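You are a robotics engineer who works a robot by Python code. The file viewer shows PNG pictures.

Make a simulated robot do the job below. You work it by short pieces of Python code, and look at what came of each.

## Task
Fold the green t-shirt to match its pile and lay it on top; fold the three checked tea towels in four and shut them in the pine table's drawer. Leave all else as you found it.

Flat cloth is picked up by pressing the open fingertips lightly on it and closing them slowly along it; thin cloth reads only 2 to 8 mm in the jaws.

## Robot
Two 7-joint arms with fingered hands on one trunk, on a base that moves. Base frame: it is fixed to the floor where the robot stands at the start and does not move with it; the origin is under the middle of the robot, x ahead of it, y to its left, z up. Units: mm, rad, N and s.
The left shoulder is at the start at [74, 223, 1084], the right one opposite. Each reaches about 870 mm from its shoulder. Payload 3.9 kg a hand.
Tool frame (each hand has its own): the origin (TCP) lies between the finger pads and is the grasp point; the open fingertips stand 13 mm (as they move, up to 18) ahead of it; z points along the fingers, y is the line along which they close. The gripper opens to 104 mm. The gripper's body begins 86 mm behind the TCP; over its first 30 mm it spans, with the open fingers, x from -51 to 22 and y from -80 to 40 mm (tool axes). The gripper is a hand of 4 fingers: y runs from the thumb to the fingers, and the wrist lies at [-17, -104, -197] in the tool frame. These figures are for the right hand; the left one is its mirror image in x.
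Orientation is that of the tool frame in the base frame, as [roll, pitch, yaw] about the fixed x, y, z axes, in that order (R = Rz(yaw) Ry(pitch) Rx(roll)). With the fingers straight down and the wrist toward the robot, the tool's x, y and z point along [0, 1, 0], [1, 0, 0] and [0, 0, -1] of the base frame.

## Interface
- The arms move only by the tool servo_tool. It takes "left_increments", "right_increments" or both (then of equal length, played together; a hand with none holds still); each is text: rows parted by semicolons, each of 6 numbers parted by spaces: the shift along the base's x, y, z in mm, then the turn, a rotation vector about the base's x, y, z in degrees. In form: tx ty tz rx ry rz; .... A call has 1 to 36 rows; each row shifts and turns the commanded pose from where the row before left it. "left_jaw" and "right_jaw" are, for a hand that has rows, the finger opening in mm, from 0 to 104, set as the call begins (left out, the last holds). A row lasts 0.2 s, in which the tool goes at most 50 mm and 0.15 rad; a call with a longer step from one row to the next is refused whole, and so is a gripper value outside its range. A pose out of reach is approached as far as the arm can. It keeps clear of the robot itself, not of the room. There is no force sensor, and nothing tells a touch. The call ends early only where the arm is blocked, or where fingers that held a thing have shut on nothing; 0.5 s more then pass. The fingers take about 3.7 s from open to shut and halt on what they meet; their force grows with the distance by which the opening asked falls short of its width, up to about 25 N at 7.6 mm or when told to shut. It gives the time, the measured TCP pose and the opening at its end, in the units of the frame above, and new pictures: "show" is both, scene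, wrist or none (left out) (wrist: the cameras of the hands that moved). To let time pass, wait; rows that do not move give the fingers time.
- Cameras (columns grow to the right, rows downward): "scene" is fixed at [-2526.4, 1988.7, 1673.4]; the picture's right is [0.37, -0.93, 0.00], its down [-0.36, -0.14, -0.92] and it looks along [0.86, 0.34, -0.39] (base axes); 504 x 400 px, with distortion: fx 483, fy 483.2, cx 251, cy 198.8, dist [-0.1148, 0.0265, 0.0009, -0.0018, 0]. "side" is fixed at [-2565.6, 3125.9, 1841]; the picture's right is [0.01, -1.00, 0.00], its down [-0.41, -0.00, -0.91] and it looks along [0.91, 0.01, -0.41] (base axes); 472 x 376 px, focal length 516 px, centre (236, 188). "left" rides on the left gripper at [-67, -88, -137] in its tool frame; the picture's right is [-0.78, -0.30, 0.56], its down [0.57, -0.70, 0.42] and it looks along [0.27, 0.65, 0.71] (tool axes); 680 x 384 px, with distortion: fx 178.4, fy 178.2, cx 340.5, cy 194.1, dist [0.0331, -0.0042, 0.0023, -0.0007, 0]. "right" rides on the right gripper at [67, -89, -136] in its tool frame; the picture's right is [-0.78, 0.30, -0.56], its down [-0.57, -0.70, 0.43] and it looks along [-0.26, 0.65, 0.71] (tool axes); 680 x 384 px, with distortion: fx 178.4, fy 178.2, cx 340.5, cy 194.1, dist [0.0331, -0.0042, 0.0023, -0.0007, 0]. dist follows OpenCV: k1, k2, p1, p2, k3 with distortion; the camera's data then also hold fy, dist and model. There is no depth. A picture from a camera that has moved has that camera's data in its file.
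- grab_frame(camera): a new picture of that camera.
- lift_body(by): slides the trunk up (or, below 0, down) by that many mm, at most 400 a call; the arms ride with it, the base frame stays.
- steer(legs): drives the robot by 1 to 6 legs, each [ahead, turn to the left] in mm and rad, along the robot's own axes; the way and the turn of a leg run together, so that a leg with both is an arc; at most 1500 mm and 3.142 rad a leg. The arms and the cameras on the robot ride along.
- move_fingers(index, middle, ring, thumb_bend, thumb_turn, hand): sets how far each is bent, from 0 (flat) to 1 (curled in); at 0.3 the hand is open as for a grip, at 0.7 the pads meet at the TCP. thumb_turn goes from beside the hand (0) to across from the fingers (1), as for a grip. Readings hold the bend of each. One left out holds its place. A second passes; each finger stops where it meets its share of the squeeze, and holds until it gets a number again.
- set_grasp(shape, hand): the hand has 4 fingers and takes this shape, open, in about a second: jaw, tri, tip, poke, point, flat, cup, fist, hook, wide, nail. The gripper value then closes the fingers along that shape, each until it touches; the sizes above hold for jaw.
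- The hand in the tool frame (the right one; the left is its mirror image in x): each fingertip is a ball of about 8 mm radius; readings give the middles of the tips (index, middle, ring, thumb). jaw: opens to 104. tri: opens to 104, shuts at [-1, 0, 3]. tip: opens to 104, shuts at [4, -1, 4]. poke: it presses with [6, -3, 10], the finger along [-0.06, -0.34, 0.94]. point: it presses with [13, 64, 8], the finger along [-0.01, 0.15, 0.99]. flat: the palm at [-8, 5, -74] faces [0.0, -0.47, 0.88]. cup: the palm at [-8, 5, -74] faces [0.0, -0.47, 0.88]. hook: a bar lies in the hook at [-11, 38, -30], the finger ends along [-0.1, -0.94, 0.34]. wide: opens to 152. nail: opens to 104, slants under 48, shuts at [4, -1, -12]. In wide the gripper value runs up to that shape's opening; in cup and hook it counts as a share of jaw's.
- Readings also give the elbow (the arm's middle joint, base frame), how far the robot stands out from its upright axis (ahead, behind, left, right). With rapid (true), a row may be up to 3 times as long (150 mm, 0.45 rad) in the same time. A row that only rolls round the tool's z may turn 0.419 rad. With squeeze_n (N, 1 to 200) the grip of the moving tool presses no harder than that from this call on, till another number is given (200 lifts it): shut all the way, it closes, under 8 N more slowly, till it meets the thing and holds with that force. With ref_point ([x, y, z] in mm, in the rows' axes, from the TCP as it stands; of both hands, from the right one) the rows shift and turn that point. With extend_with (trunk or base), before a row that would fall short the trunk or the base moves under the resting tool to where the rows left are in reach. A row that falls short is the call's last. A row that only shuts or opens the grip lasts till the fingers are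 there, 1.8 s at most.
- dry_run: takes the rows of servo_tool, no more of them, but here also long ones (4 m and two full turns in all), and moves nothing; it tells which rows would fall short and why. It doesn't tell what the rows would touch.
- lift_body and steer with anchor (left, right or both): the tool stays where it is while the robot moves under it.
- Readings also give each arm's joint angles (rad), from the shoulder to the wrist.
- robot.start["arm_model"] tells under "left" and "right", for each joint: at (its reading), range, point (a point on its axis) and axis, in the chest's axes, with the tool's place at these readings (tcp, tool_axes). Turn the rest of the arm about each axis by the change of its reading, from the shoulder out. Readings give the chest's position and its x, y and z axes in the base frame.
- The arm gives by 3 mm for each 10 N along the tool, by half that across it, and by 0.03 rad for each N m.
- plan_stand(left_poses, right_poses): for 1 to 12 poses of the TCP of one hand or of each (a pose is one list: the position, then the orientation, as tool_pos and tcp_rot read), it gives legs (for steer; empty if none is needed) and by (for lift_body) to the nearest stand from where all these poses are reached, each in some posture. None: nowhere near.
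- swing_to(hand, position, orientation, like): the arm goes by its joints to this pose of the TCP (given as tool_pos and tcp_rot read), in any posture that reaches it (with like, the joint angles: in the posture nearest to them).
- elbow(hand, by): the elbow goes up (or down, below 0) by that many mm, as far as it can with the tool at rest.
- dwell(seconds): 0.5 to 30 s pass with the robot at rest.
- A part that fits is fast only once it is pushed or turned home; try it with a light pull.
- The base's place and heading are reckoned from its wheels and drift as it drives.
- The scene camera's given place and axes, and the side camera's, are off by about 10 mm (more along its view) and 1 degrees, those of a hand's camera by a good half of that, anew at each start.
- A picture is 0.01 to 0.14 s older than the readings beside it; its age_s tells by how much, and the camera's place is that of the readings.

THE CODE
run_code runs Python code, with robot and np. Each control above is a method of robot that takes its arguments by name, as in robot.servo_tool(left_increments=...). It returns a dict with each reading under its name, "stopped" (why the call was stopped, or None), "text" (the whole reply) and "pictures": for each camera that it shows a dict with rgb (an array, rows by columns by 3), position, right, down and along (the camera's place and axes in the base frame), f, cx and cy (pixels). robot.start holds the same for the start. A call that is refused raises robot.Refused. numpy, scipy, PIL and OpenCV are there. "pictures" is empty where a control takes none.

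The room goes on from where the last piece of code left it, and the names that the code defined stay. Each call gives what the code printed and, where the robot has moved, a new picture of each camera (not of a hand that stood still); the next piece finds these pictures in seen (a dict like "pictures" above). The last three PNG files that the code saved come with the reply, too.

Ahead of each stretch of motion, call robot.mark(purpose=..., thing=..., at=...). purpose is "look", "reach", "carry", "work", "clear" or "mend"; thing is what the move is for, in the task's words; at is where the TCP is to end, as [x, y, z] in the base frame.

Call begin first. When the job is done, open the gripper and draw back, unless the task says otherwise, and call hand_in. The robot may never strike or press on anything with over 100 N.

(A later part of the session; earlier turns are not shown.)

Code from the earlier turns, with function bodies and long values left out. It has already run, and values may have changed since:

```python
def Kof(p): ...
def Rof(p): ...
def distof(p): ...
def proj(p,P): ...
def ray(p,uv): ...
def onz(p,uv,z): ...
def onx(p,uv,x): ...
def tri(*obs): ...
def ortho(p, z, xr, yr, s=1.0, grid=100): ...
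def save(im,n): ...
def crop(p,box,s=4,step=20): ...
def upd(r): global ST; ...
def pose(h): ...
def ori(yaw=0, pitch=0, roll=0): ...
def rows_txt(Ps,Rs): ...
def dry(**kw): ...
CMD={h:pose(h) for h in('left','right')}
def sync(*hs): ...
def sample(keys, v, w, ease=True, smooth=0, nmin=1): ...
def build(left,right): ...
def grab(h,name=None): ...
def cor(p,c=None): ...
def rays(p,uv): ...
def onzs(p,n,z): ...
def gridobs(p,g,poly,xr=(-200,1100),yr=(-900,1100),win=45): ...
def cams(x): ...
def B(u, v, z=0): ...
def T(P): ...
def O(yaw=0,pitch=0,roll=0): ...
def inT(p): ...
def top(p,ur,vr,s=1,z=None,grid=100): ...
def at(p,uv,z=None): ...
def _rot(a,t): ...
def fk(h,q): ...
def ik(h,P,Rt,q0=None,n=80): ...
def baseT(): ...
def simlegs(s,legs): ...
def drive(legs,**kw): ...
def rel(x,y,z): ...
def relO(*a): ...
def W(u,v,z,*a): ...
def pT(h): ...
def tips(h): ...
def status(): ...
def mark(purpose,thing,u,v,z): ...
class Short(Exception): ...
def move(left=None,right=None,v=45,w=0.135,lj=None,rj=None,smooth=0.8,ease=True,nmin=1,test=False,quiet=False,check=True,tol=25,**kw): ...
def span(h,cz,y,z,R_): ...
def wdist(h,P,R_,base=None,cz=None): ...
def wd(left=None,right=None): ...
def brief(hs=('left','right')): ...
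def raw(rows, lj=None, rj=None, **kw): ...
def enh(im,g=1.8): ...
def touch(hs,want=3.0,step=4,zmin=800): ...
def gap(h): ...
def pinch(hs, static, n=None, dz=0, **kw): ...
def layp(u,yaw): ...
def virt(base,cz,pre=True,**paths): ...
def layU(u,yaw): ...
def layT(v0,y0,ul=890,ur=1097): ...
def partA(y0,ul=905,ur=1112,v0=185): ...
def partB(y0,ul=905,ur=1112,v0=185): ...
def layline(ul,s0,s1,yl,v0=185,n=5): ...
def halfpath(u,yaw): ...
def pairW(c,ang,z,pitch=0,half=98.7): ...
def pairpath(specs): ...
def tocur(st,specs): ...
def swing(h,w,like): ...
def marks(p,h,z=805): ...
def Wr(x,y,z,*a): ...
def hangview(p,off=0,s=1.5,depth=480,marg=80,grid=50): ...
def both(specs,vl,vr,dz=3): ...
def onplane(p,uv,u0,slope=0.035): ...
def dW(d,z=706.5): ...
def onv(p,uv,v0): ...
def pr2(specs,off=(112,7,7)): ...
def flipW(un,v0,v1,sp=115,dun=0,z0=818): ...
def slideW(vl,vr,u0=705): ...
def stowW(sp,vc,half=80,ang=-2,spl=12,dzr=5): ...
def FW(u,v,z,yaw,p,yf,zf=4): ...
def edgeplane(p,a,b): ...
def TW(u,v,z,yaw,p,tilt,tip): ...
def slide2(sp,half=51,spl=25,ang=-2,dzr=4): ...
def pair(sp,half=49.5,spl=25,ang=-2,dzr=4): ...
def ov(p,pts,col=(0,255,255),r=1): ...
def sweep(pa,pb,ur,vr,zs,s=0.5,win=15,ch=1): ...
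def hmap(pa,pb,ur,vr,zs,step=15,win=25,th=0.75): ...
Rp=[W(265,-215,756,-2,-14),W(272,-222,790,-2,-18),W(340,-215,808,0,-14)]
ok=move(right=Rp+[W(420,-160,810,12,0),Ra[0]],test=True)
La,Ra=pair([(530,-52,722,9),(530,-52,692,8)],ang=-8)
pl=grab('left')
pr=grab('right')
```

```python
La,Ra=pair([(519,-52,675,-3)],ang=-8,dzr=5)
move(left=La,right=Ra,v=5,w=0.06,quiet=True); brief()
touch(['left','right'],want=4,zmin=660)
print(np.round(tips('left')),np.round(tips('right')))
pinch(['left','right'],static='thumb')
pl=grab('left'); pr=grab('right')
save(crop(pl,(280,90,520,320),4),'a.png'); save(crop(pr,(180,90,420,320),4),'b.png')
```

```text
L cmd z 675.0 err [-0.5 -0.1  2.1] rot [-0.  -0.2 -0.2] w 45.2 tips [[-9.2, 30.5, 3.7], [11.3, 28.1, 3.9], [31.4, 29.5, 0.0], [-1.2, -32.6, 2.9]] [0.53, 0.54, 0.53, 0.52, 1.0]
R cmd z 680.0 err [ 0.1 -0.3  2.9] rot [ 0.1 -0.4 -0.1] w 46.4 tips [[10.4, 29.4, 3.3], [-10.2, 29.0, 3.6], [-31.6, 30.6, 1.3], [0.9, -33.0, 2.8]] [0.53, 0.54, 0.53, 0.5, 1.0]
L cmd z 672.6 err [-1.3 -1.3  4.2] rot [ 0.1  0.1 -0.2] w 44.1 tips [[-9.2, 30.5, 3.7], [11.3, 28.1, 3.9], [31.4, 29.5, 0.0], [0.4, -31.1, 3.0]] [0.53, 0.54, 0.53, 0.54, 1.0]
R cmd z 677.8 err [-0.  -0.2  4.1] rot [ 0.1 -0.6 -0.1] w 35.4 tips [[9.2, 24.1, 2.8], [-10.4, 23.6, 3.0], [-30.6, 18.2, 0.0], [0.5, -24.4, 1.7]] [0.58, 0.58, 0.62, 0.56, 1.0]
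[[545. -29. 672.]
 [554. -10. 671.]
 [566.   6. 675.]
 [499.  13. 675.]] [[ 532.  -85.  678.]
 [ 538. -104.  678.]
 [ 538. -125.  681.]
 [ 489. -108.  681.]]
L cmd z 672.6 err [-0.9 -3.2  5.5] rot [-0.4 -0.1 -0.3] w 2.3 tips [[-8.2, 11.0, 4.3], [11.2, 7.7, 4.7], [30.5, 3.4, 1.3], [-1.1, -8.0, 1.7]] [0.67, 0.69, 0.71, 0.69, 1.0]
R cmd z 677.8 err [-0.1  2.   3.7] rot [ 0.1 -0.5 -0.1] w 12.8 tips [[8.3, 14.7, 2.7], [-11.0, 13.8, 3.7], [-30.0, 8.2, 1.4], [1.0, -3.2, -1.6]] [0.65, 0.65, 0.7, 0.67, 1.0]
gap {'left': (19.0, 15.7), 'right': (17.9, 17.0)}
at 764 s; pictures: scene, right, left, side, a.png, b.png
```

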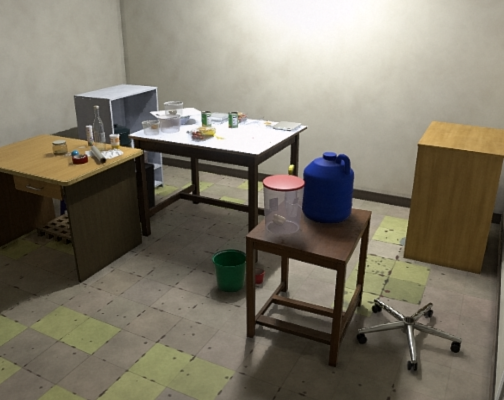

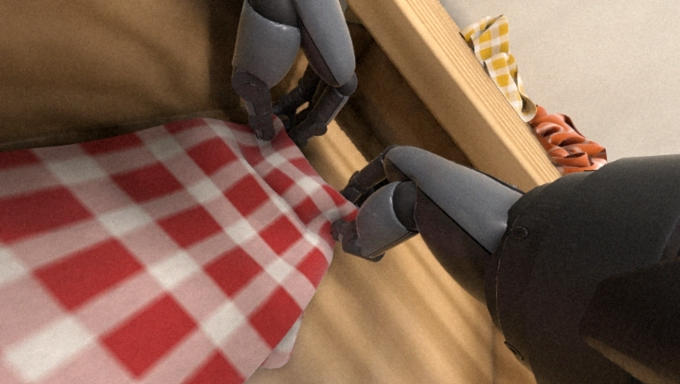

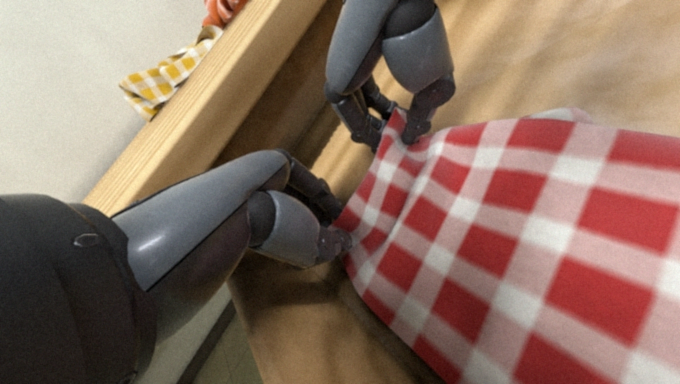

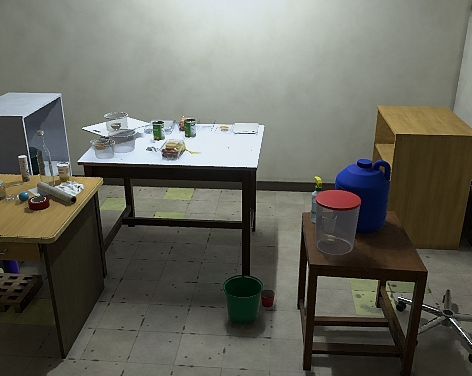

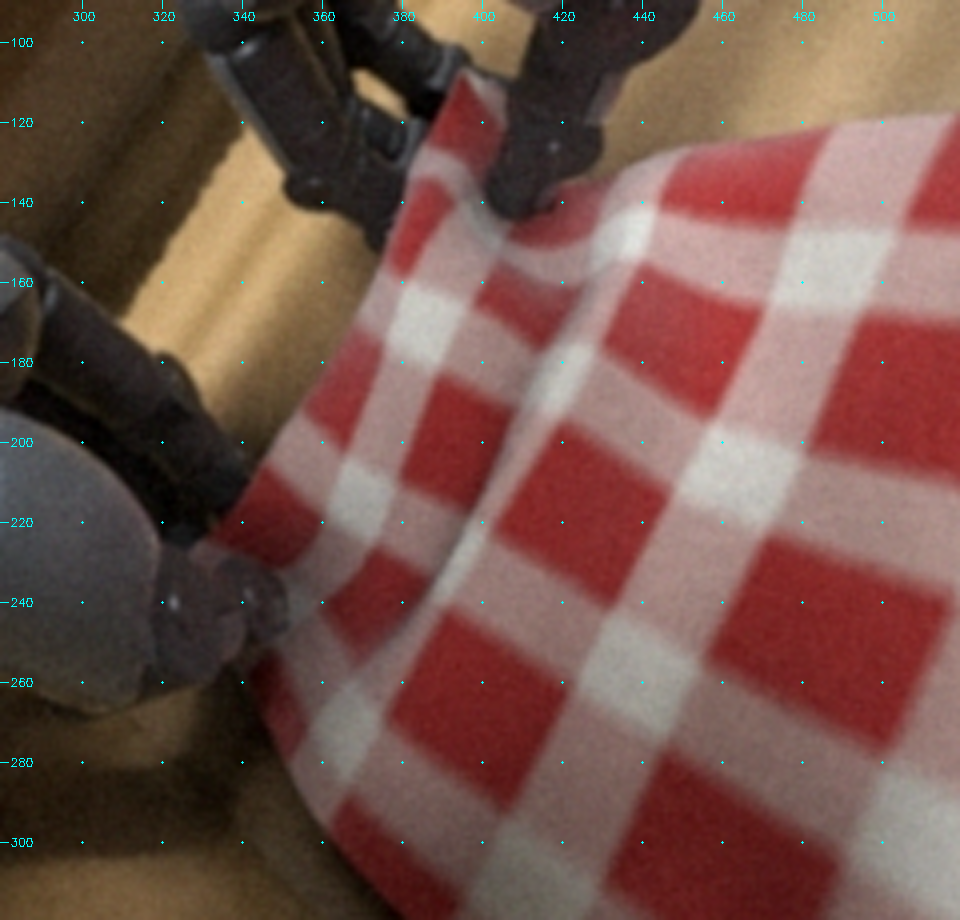

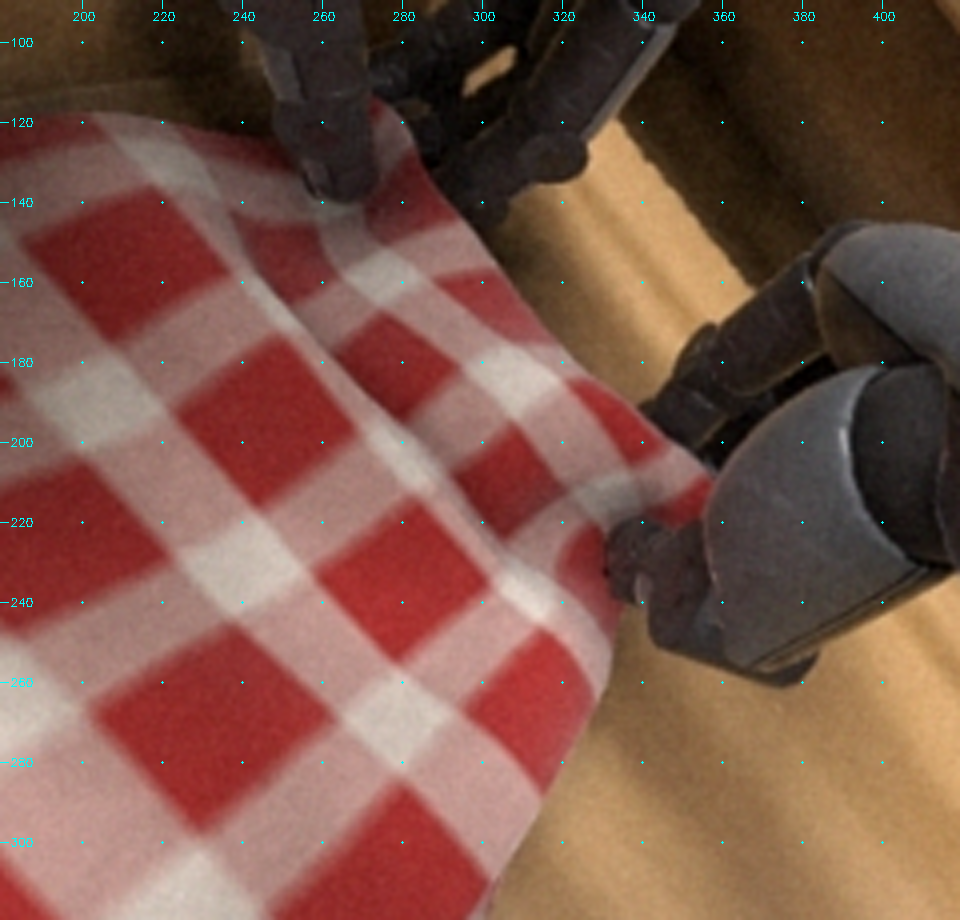

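```python
a,b=T(CMD['left'][0]),T(CMD['right'][0]); print(a,b); hf=np.linalg.norm((pT('left')-pT('right'))[:2])/2; print(hf)
mark('mend','red checked tea towel',560,-56,915)
L1,R1=pair([(506,-50,700,-2)],half=hf,ang=-7)
L2,R2=pair([(520,-54,780,2),(545,-56,860,6),(560,-56,918,8)],half=hf,ang=-3)
move(left=L1+L2,right=R1+R2,v=[10,22,25,22])
print({h:gap(h) for h in('left','right')})
pl=grab('left'); pr=grab('right')
save(crop(pl,(280,90,520,320),4),'a.png'); save(crop(pr,(180,90,420,320),4),'b.png')
```

```text
[507.1   9.2 672.6] [ 496.1 -105.9  677.8]
55.206159076682745
L T [562.   -1.  918.3] err [-0.9 -0.2  0.3] rerr 0.3 w 0.3 elb [273. 344. 997.] q [0.64, 0.42, -0.92, 1.9, 0.25, -1.3, 0.72]
   tips [[-8.1, 10.5, 3.3], [11.1, 9.1, 5.5], [30.5, 3.4, 1.3], [-0.7, -8.6, 1.8]]
R T [ 556.5 -111.   922.2] err [-0.6  0.1  0.2] rerr 0.1 w 6.1 elb [ 151. -266.  935.] q [0.14, 0.35, -0.3, 2.16, 0.28, -1.38, 0.14]
   tips [[7.8, 13.7, 5.5], [-10.8, 13.1, 4.7], [-29.8, 5.5, -0.3], [0.8, -3.3, -0.1]]
t 767.6 baseT [ 6.4 41.7] 0.5 chest z 1202.2
{'left': (19.1, 17.7), 'right': (17.0, 16.4)}
at 768 s; pictures: scene, right, left, side, a.png, b.png
```

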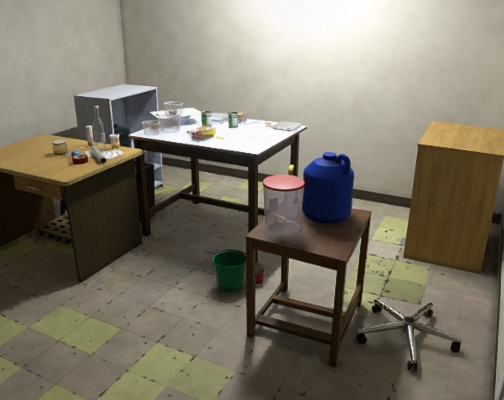

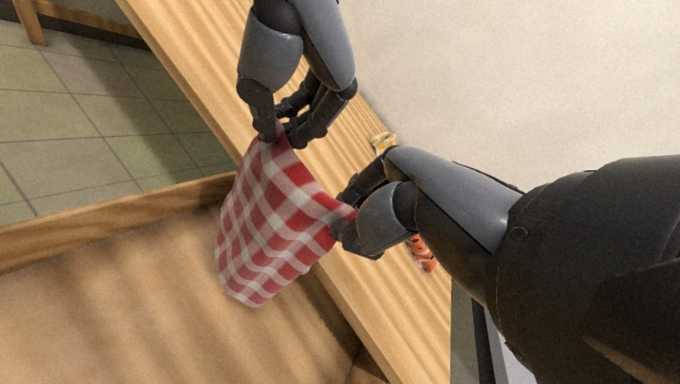

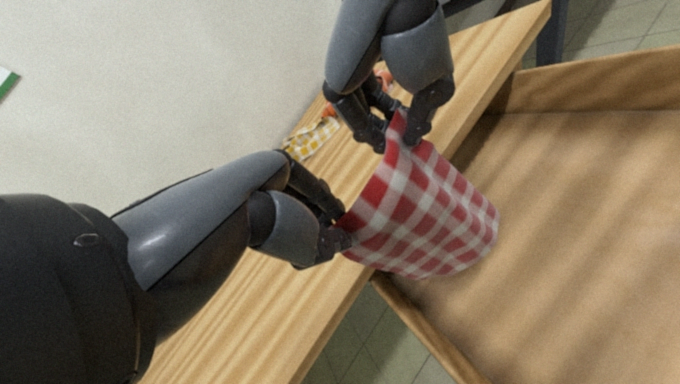

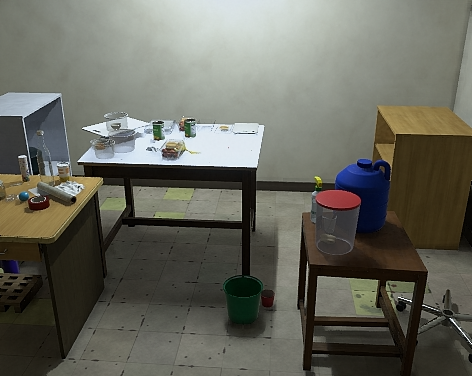

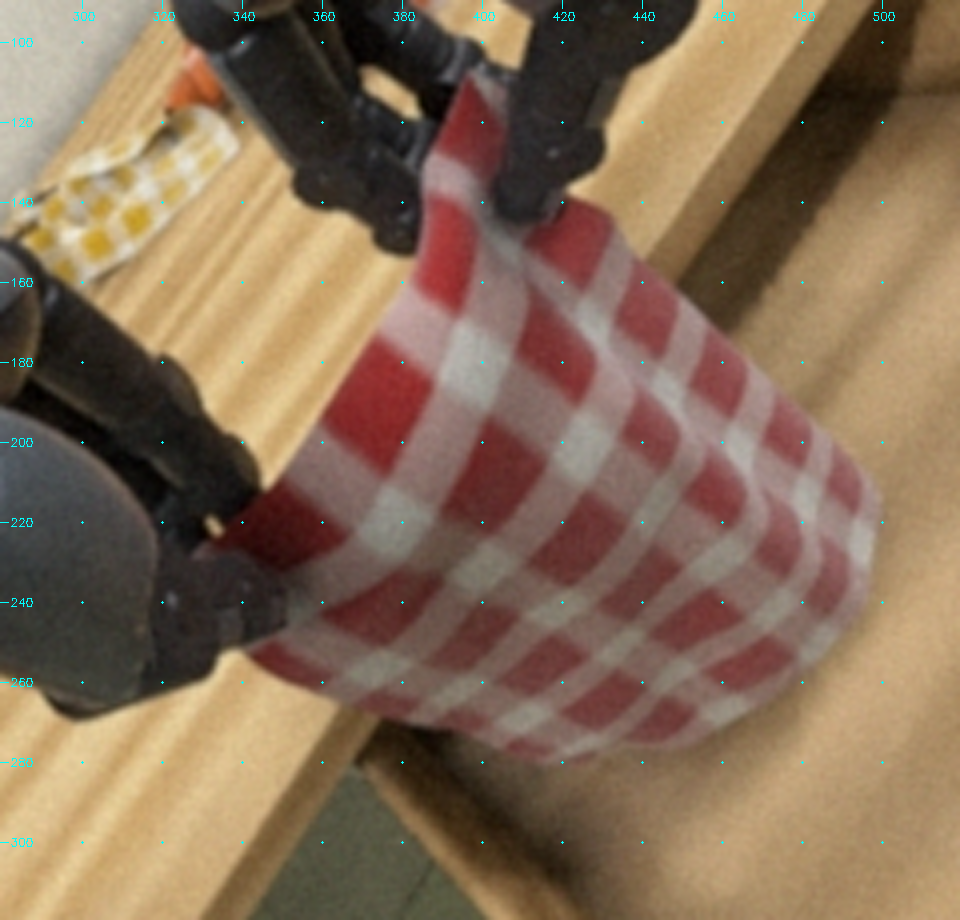

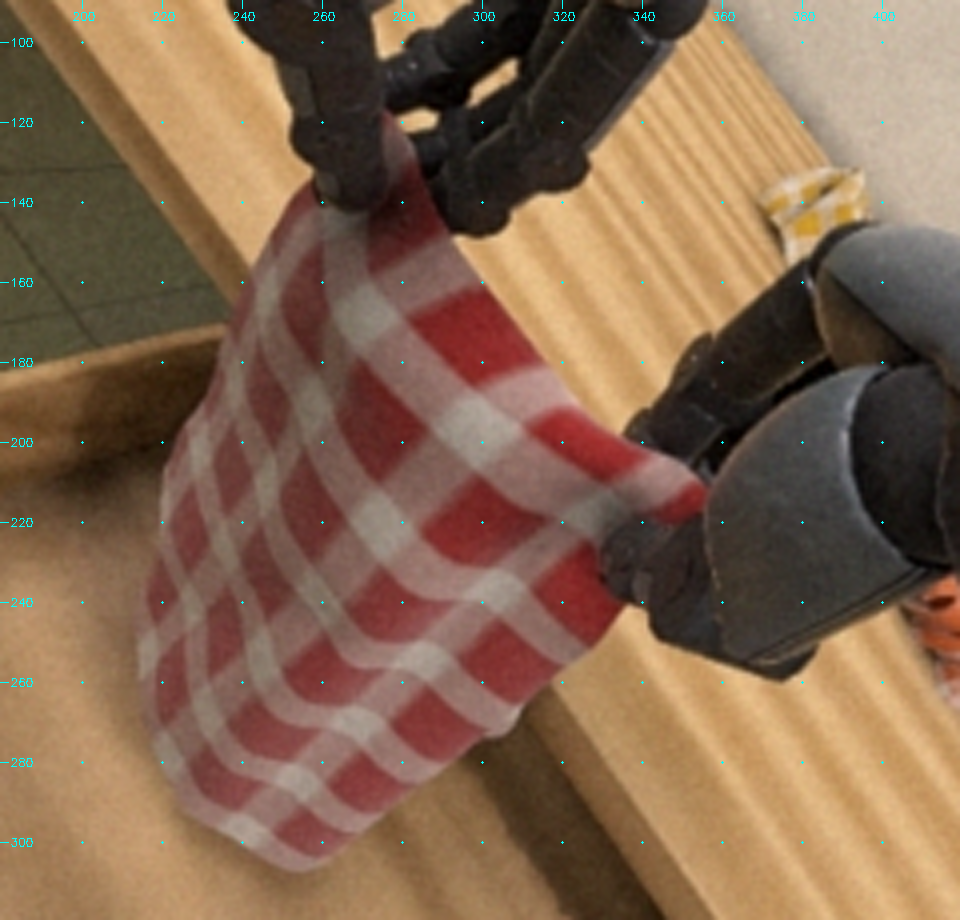

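```python
for a,b in (((495,226),(241,297)),((484,249),(222,281)),((458,268),(216,254)),((483,213),(253,284)),((464,203),(268,270)),((410,268),(229,202))):
    print(tri((inT(pl),a),(inT(pr),b)))
save(np.hstack([hangview(pl,0,2,300),hangview(pr,0,2,300)]),'a.png')
```

```text
(array([ 506.4, -112.3,  751.8]), array([1.3, 1.3]))
(array([504.9, -81.1, 742.3]), array([0.2, 0.2]))
(array([522.2, -44.3, 725.8]), array([0.2, 0.2]))
(array([ 509.6, -106.2,  801.1]), array([0.9, 0.9]))
(array([ 524. , -104.2,  818.7]), array([0.6, 0.6]))
(array([538.7,  -9.6, 814.4]), array([0.3, 0.3]))
at 768 s; pictures: a.png
```

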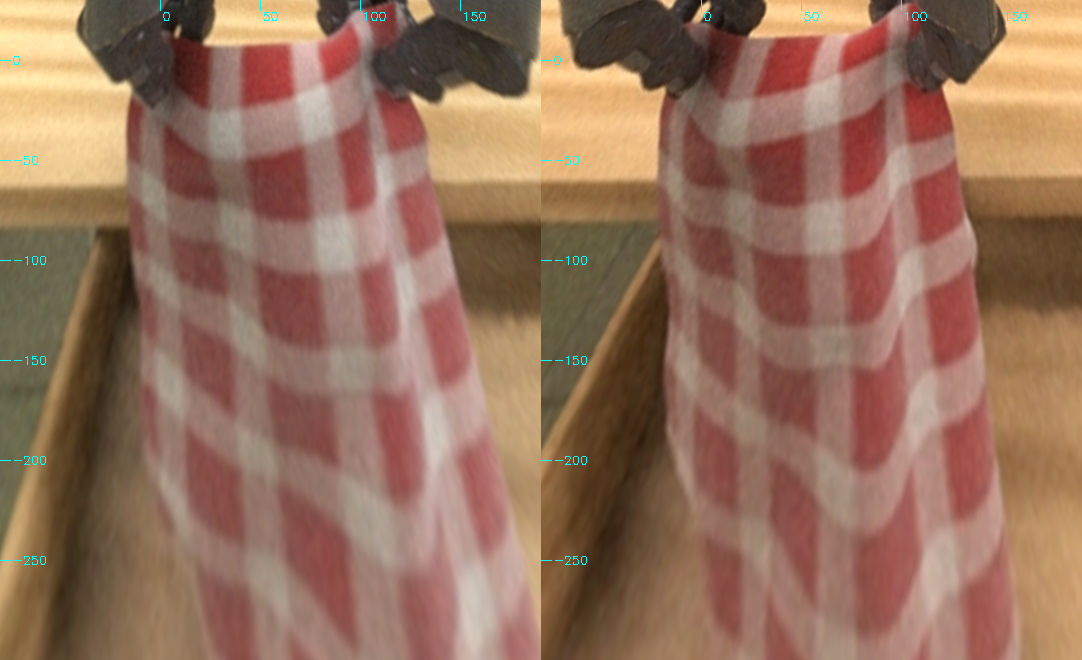

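```python
L2,R2=pair([(592,-56,892,24)],half=hf+1,ang=-3,spl=23)
move(left=L2,right=R2,v=15,w=0.08)
pl=grab('left'); pr=grab('right')
save(crop(pl,(300,100,560,360),4),'a.png'); save(crop(pr,(160,100,420,360),4),'b.png')
```

```text
L T [593.7  -0.6 891.9] err [-1.3 -0.7 -0.1] rerr 0.3 w 0.0 elb [249. 348. 980.] q [0.55, 0.42, -1.02, 1.78, -0.17, -1.03, 0.86]
   tips [[-8.1, 10.5, 3.3], [11.0, 9.6, 5.8], [30.5, 3.4, 1.3], [-0.7, -8.6, 1.8]]
R T [ 588.  -111.5  895.6] err [-1.   0.6 -0.4] rerr 0.4 w 5.8 elb [ 108. -255.  924.] q [0.0, 0.31, -0.35, 2.07, 0.05, -0.93, 0.13]
   tips [[7.8, 13.7, 5.5], [-10.8, 13.1, 4.7], [-29.9, 4.2, 1.7], [0.8, -3.3, -0.1]]
t 770.7 baseT [ 6.4 41.7] 0.5 chest z 1202.2
at 771 s; pictures: scene, right, left, side, a.png, b.png
```

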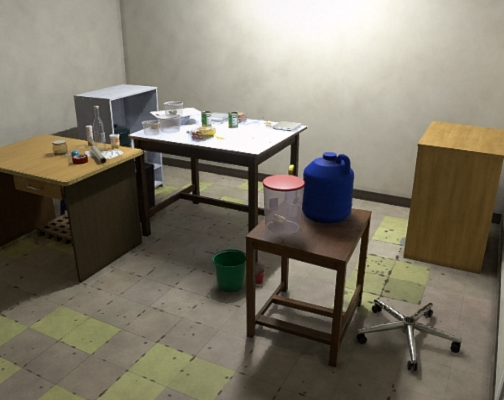

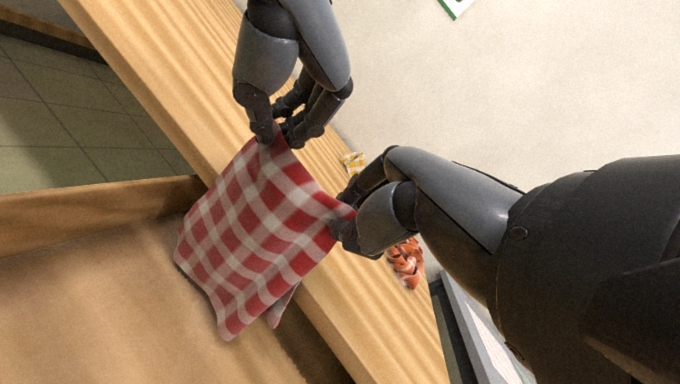

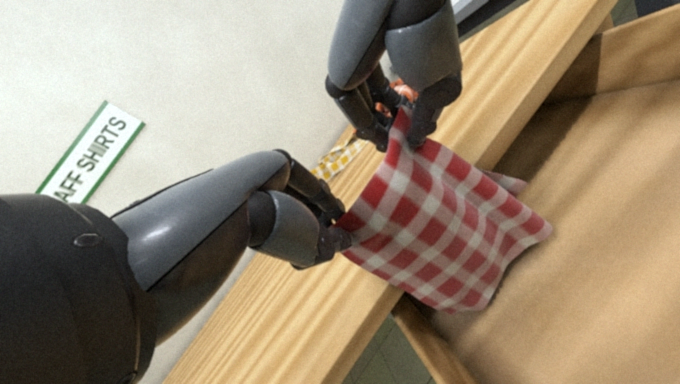

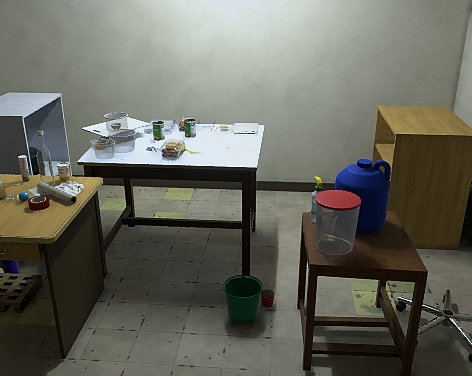

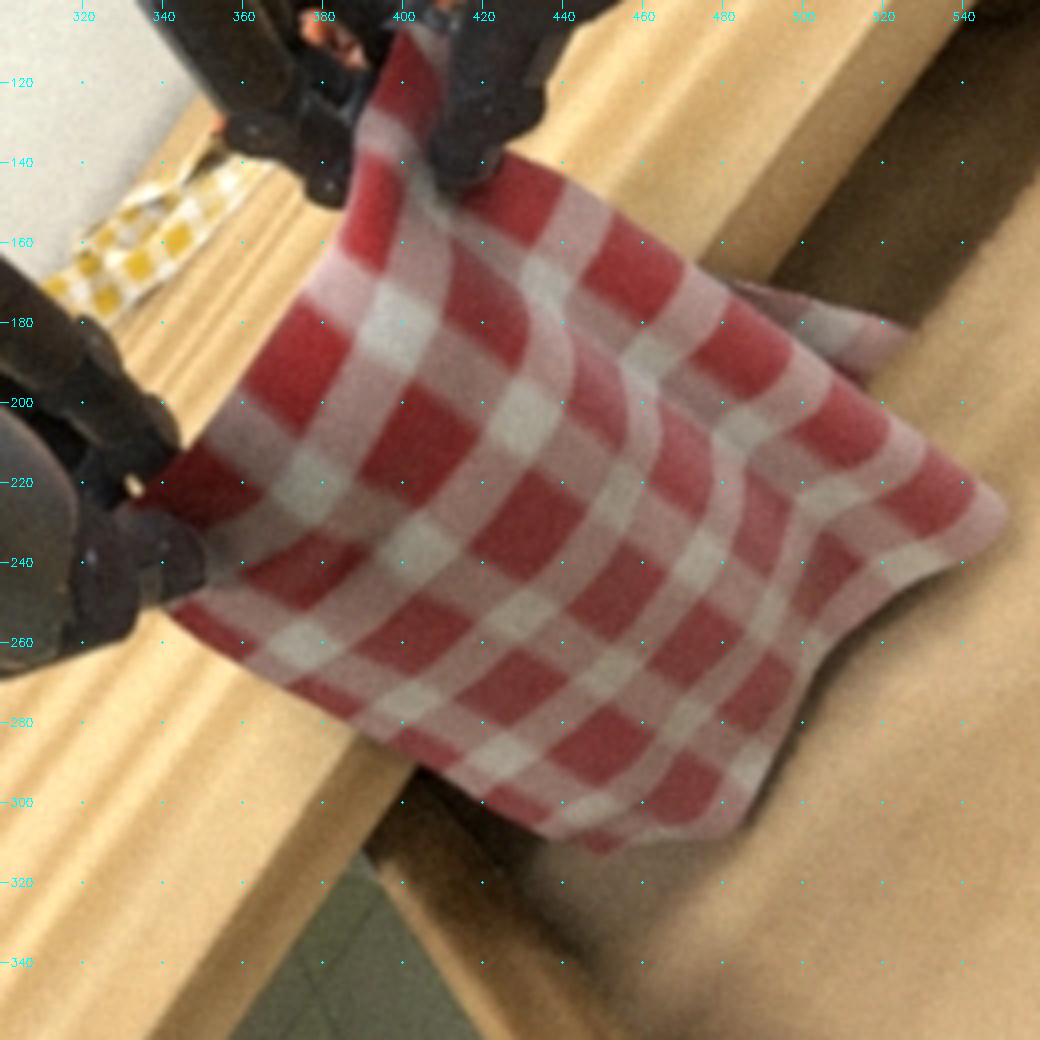

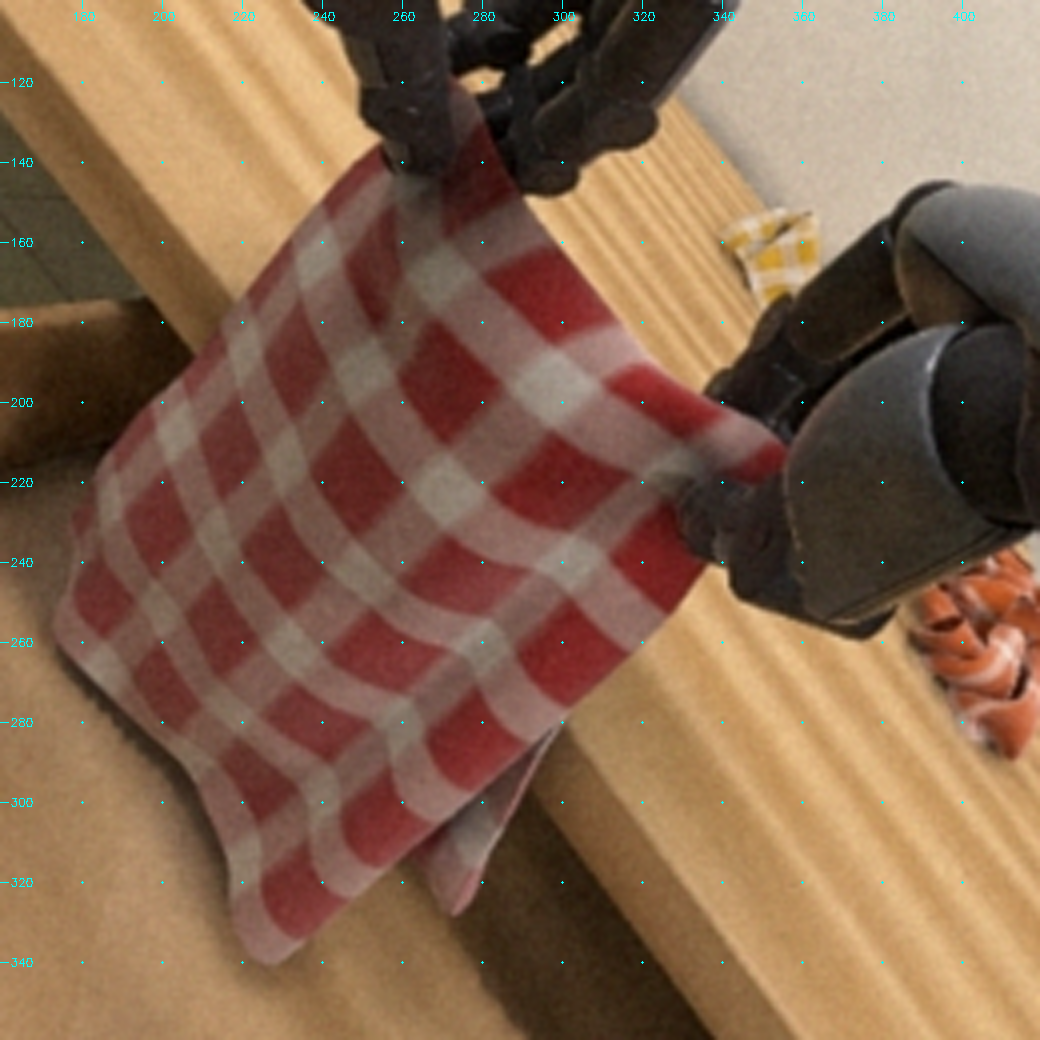

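```python
for a,b in (((550,227),(226,340)),((527,182),(274,328)),((529,239),(220,320)),((501,262),(207,290)),((485,292),(185,266)),((479,307),(173,256)),((450,313),(177,230)),((484,171),(298,282)),((452,154),(326,252))):
    print(tri((inT(pl),a),(inT(pr),b)))
```

```text
(array([ 548.7, -131.3,  718. ]), array([1.8, 1.8]))
(array([ 561.6, -153. ,  767.6]), array([2.5, 2.5]))
(array([ 556.1, -111.2,  718.7]), array([1., 1.]))
(array([565.7, -75.5, 717.3]), array([0.7, 0.7]))
(array([564.6, -37.3, 716.3]), array([1.3, 1.3]))
(array([562.7, -19.9, 715.4]), array([1.4, 1.4]))
(array([578.7,   5.4, 722.4]), array([1.6, 1.6]))
(array([ 565.1, -126.6,  826.5]), array([5.4, 5.4]))
(array([ 569.4, -117.8,  867.7]), array([8.3, 8.3]))
at 771 s; pictures: none, as the robot has not moved
```

```python
save(crop(dict(pl,rgb=enh(pl['rgb'],0.7)),(450,140,570,250),9),'a.png'); save(crop(dict(pr,rgb=enh(pr['rgb'],0.7)),(215,250,335,355),9),'b.png')
for u0 in (560,580,600,620): print(u0,np.round(onplane(pl,(527,182),u0)),np.round(onplane(pr,(274,328),u0)),'|',np.round(onplane(pl,(550,227),u0)),np.round(onplane(pr,(226,340),u0)))
```

```text
560 [ 555. -147.  775.] [ 555. -149.  783.] | [ 555. -139.  697.] [ 555. -134.  707.]
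580 [ 574. -169.  740.] [ 574. -159.  751.] | [ 574. -160.  648.] [ 575. -142.  663.]
600 [ 593. -191.  704.] [ 594. -170.  719.] | [ 594. -180.  599.] [ 595. -150.  618.]
620 [ 613. -213.  669.] [ 614. -181.  687.] | [ 613. -201.  550.] [ 614. -158.  574.]
at 771 s; pictures: a.png, b.png
```

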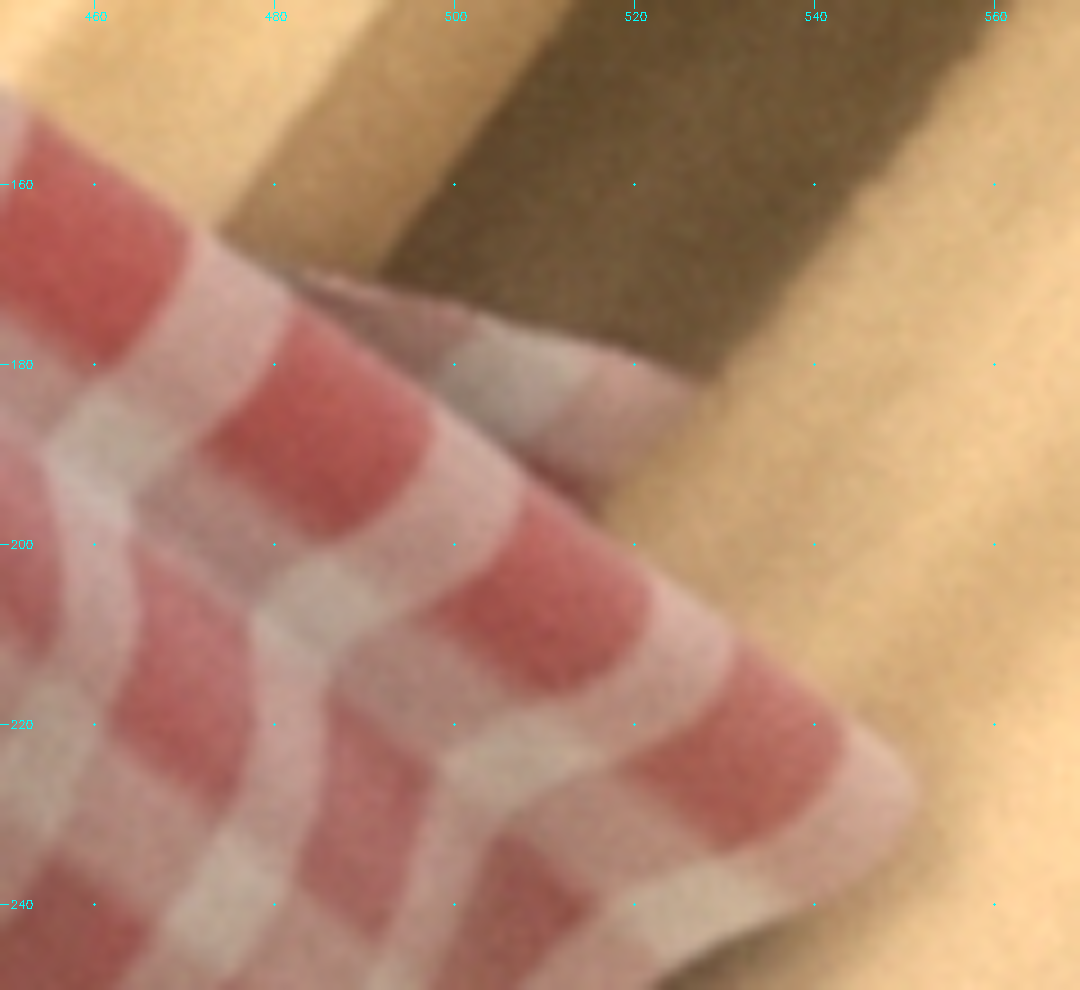

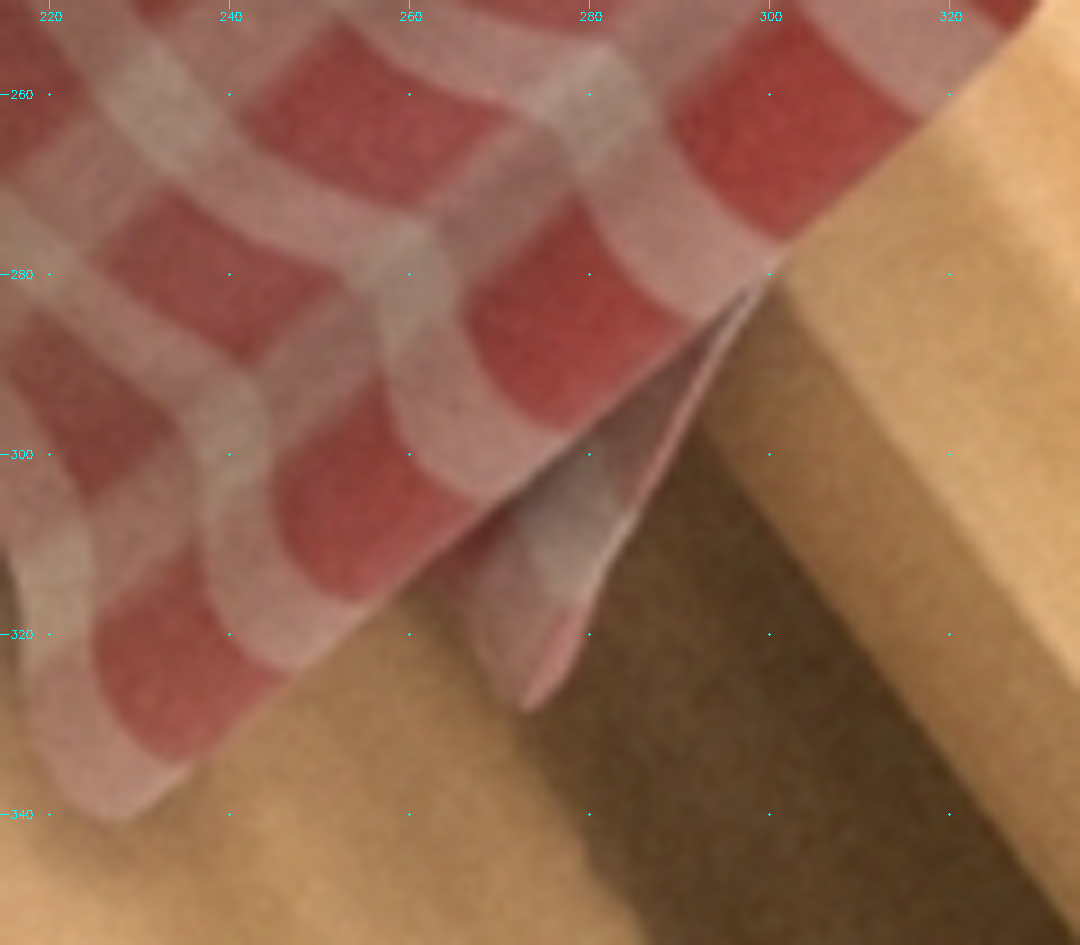

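```python
mark('mend','red checked tea towel',358,-52,692)
L2,R2=pair([(591,-55,848,21),(565,-54,834,13),(500,-53,817,2),(440,-52,786,-8),(390,-52,742,-14),(358,-52,694,-17)],half=hf+1,ang=-2,spl=23)
move(left=L2,right=R2,v=[14,14,22,22,22,16])
pl=grab('left'); pr=grab('right')
save(crop(pl,(200,40,600,384),3),'a.png'); save(crop(pr,(80,40,480,384),3),'b.png')
```

```text
L T [359.9   3.  694.9] err [-0.1 -1.2  0.9] rerr 0.2 w 0.0 elb [152. 360. 936.] q [0.22, 0.42, -1.17, 1.85, 0.16, -1.19, 0.88]
   tips [[-8.1, 10.5, 3.3], [10.3, 9.4, 5.5], [29.4, 3.3, -0.2], [-0.7, -8.6, 1.8]]
R T [ 355.5 -107.7  698.3] err [-0.5  0.5  0.3] rerr 0.2 w 5.2 elb [  -7. -266.  937.] q [-0.36, 0.37, -0.49, 2.09, 0.2, -1.22, 0.16]
   tips [[8.3, 12.8, 4.9], [-11.7, 11.6, 4.8], [-30.5, 4.1, 0.0], [1.3, -4.3, -0.4]]
t 775.2 baseT [ 6.4 41.7] 0.5 chest z 1201.4
at 775 s; pictures: scene, right, left, side, a.png, b.png
```

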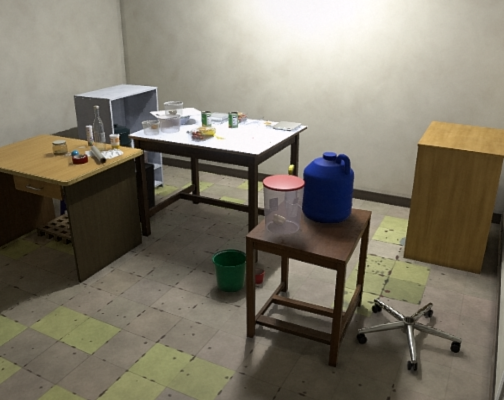

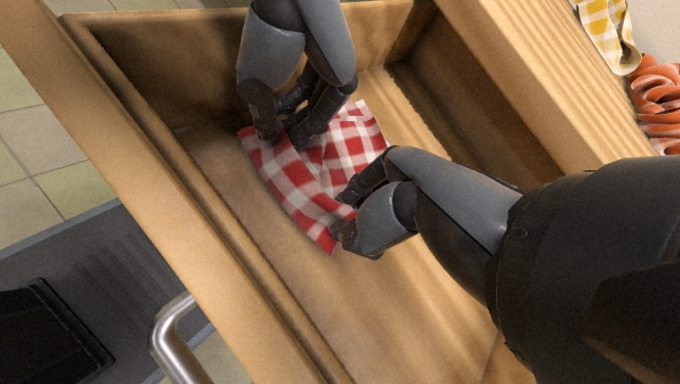

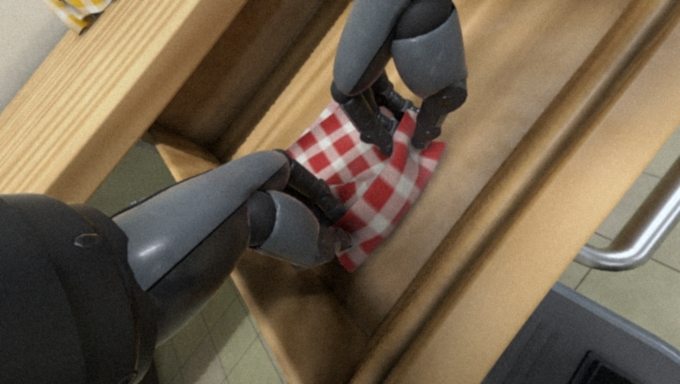

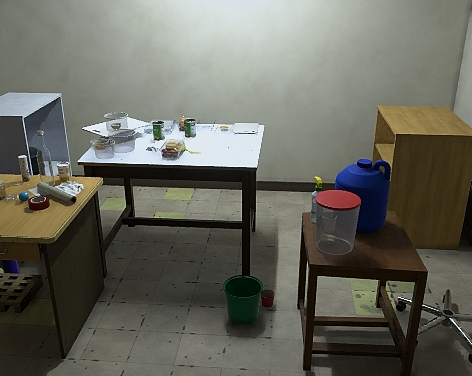

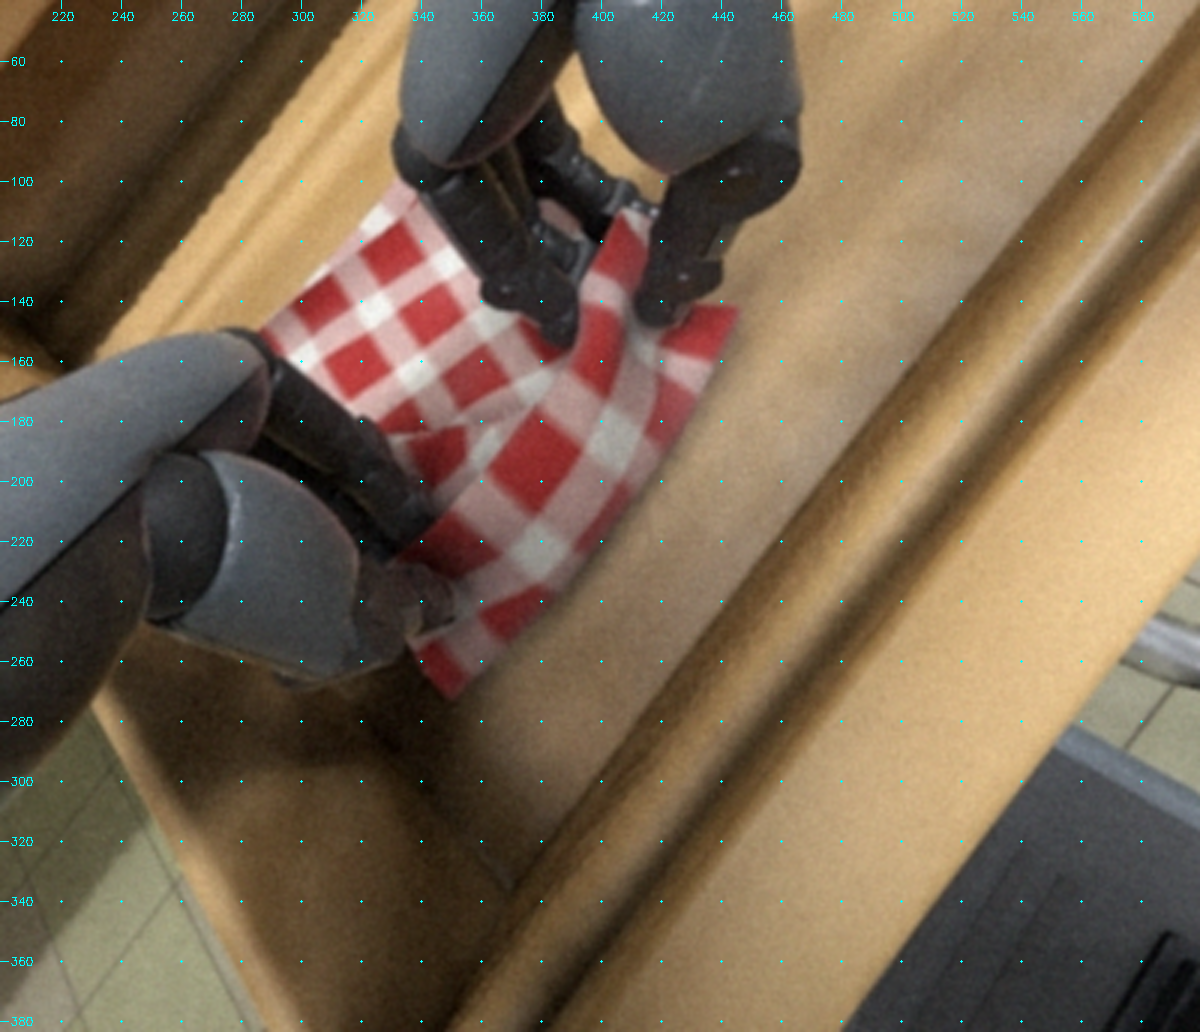

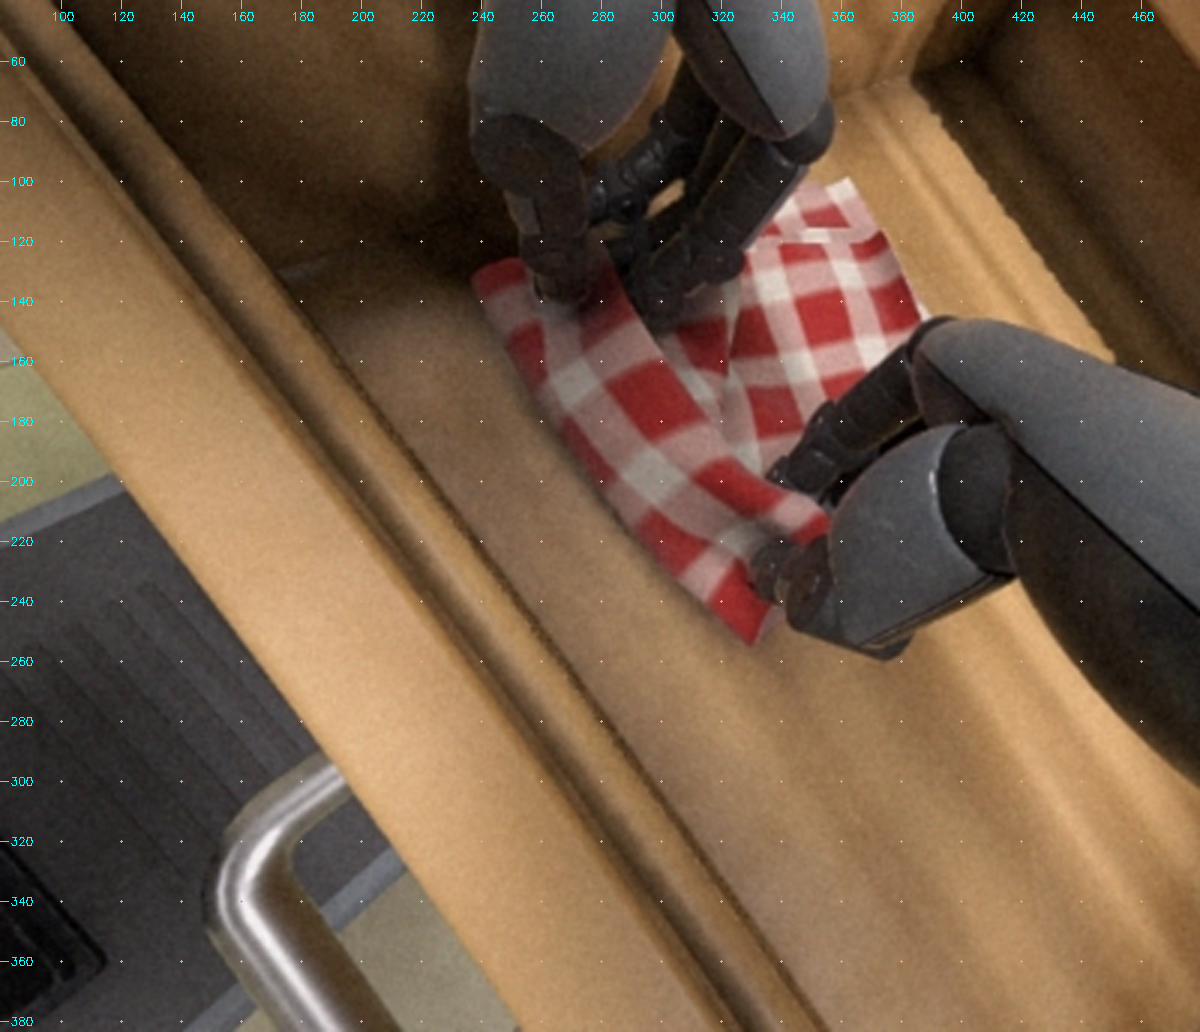

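```python
mark('clear','red checked tea towel',400,-52,830)
raw({'left':[(-1,0,0),(-3,0,0),(-5,0,0),(-6,0,0),(-5,0,1)],'right':[(-1,0,0),(-3,0,0),(-5,0,0),(-6,0,0),(-5,0,1)]},lj=20,rj=20)
L2,R2=pair([(338,-52,735,-17),(410,-52,835,-12)],half=hf+12,ang=-2,spl=23)
L2[0],R2[0]=[x[0] for x in pair([(338,-52,735,-17)],half=hf+1,ang=-2,spl=23)]
move(left=L2,right=R2,v=[18,30])
pl=grab('left'); pr=grab('right')
save(top(pl,(280,600),(-200,80),3,z=678,grid=20),'a.png'); save(top(pr,(280,600),(-200,80),3,z=678,grid=20),'b.png')
```

```text
L T [411.9  15.8 835.5] err [-0.4  0.6  0.5] rerr 0.4 w 22.0 elb [199. 367. 957.] q [0.37, 0.46, -1.01, 2.13, 0.29, -1.5, 0.84]
   tips [[-8.5, 18.2, 4.3], [11.3, 18.2, 2.5], [30.1, 18.2, 0.3], [0.3, -19.9, 2.4]]
R T [ 406.3 -118.8  839.6] err [-1.3  0.4  0.6] rerr 0.2 w 19.4 elb [  47. -274.  929.] q [-0.19, 0.38, -0.36, 2.35, 0.3, -1.56, 0.19]
   tips [[7.7, 17.7, 3.2], [-11.1, 17.9, 3.5], [-31.3, 17.7, 0.4], [-0.3, -19.3, 3.6]]
t 778.6 baseT [ 6.4 41.7] 0.5 chest z 1201.9
at 779 s; pictures: scene, right, left, side, a.png, b.png
```

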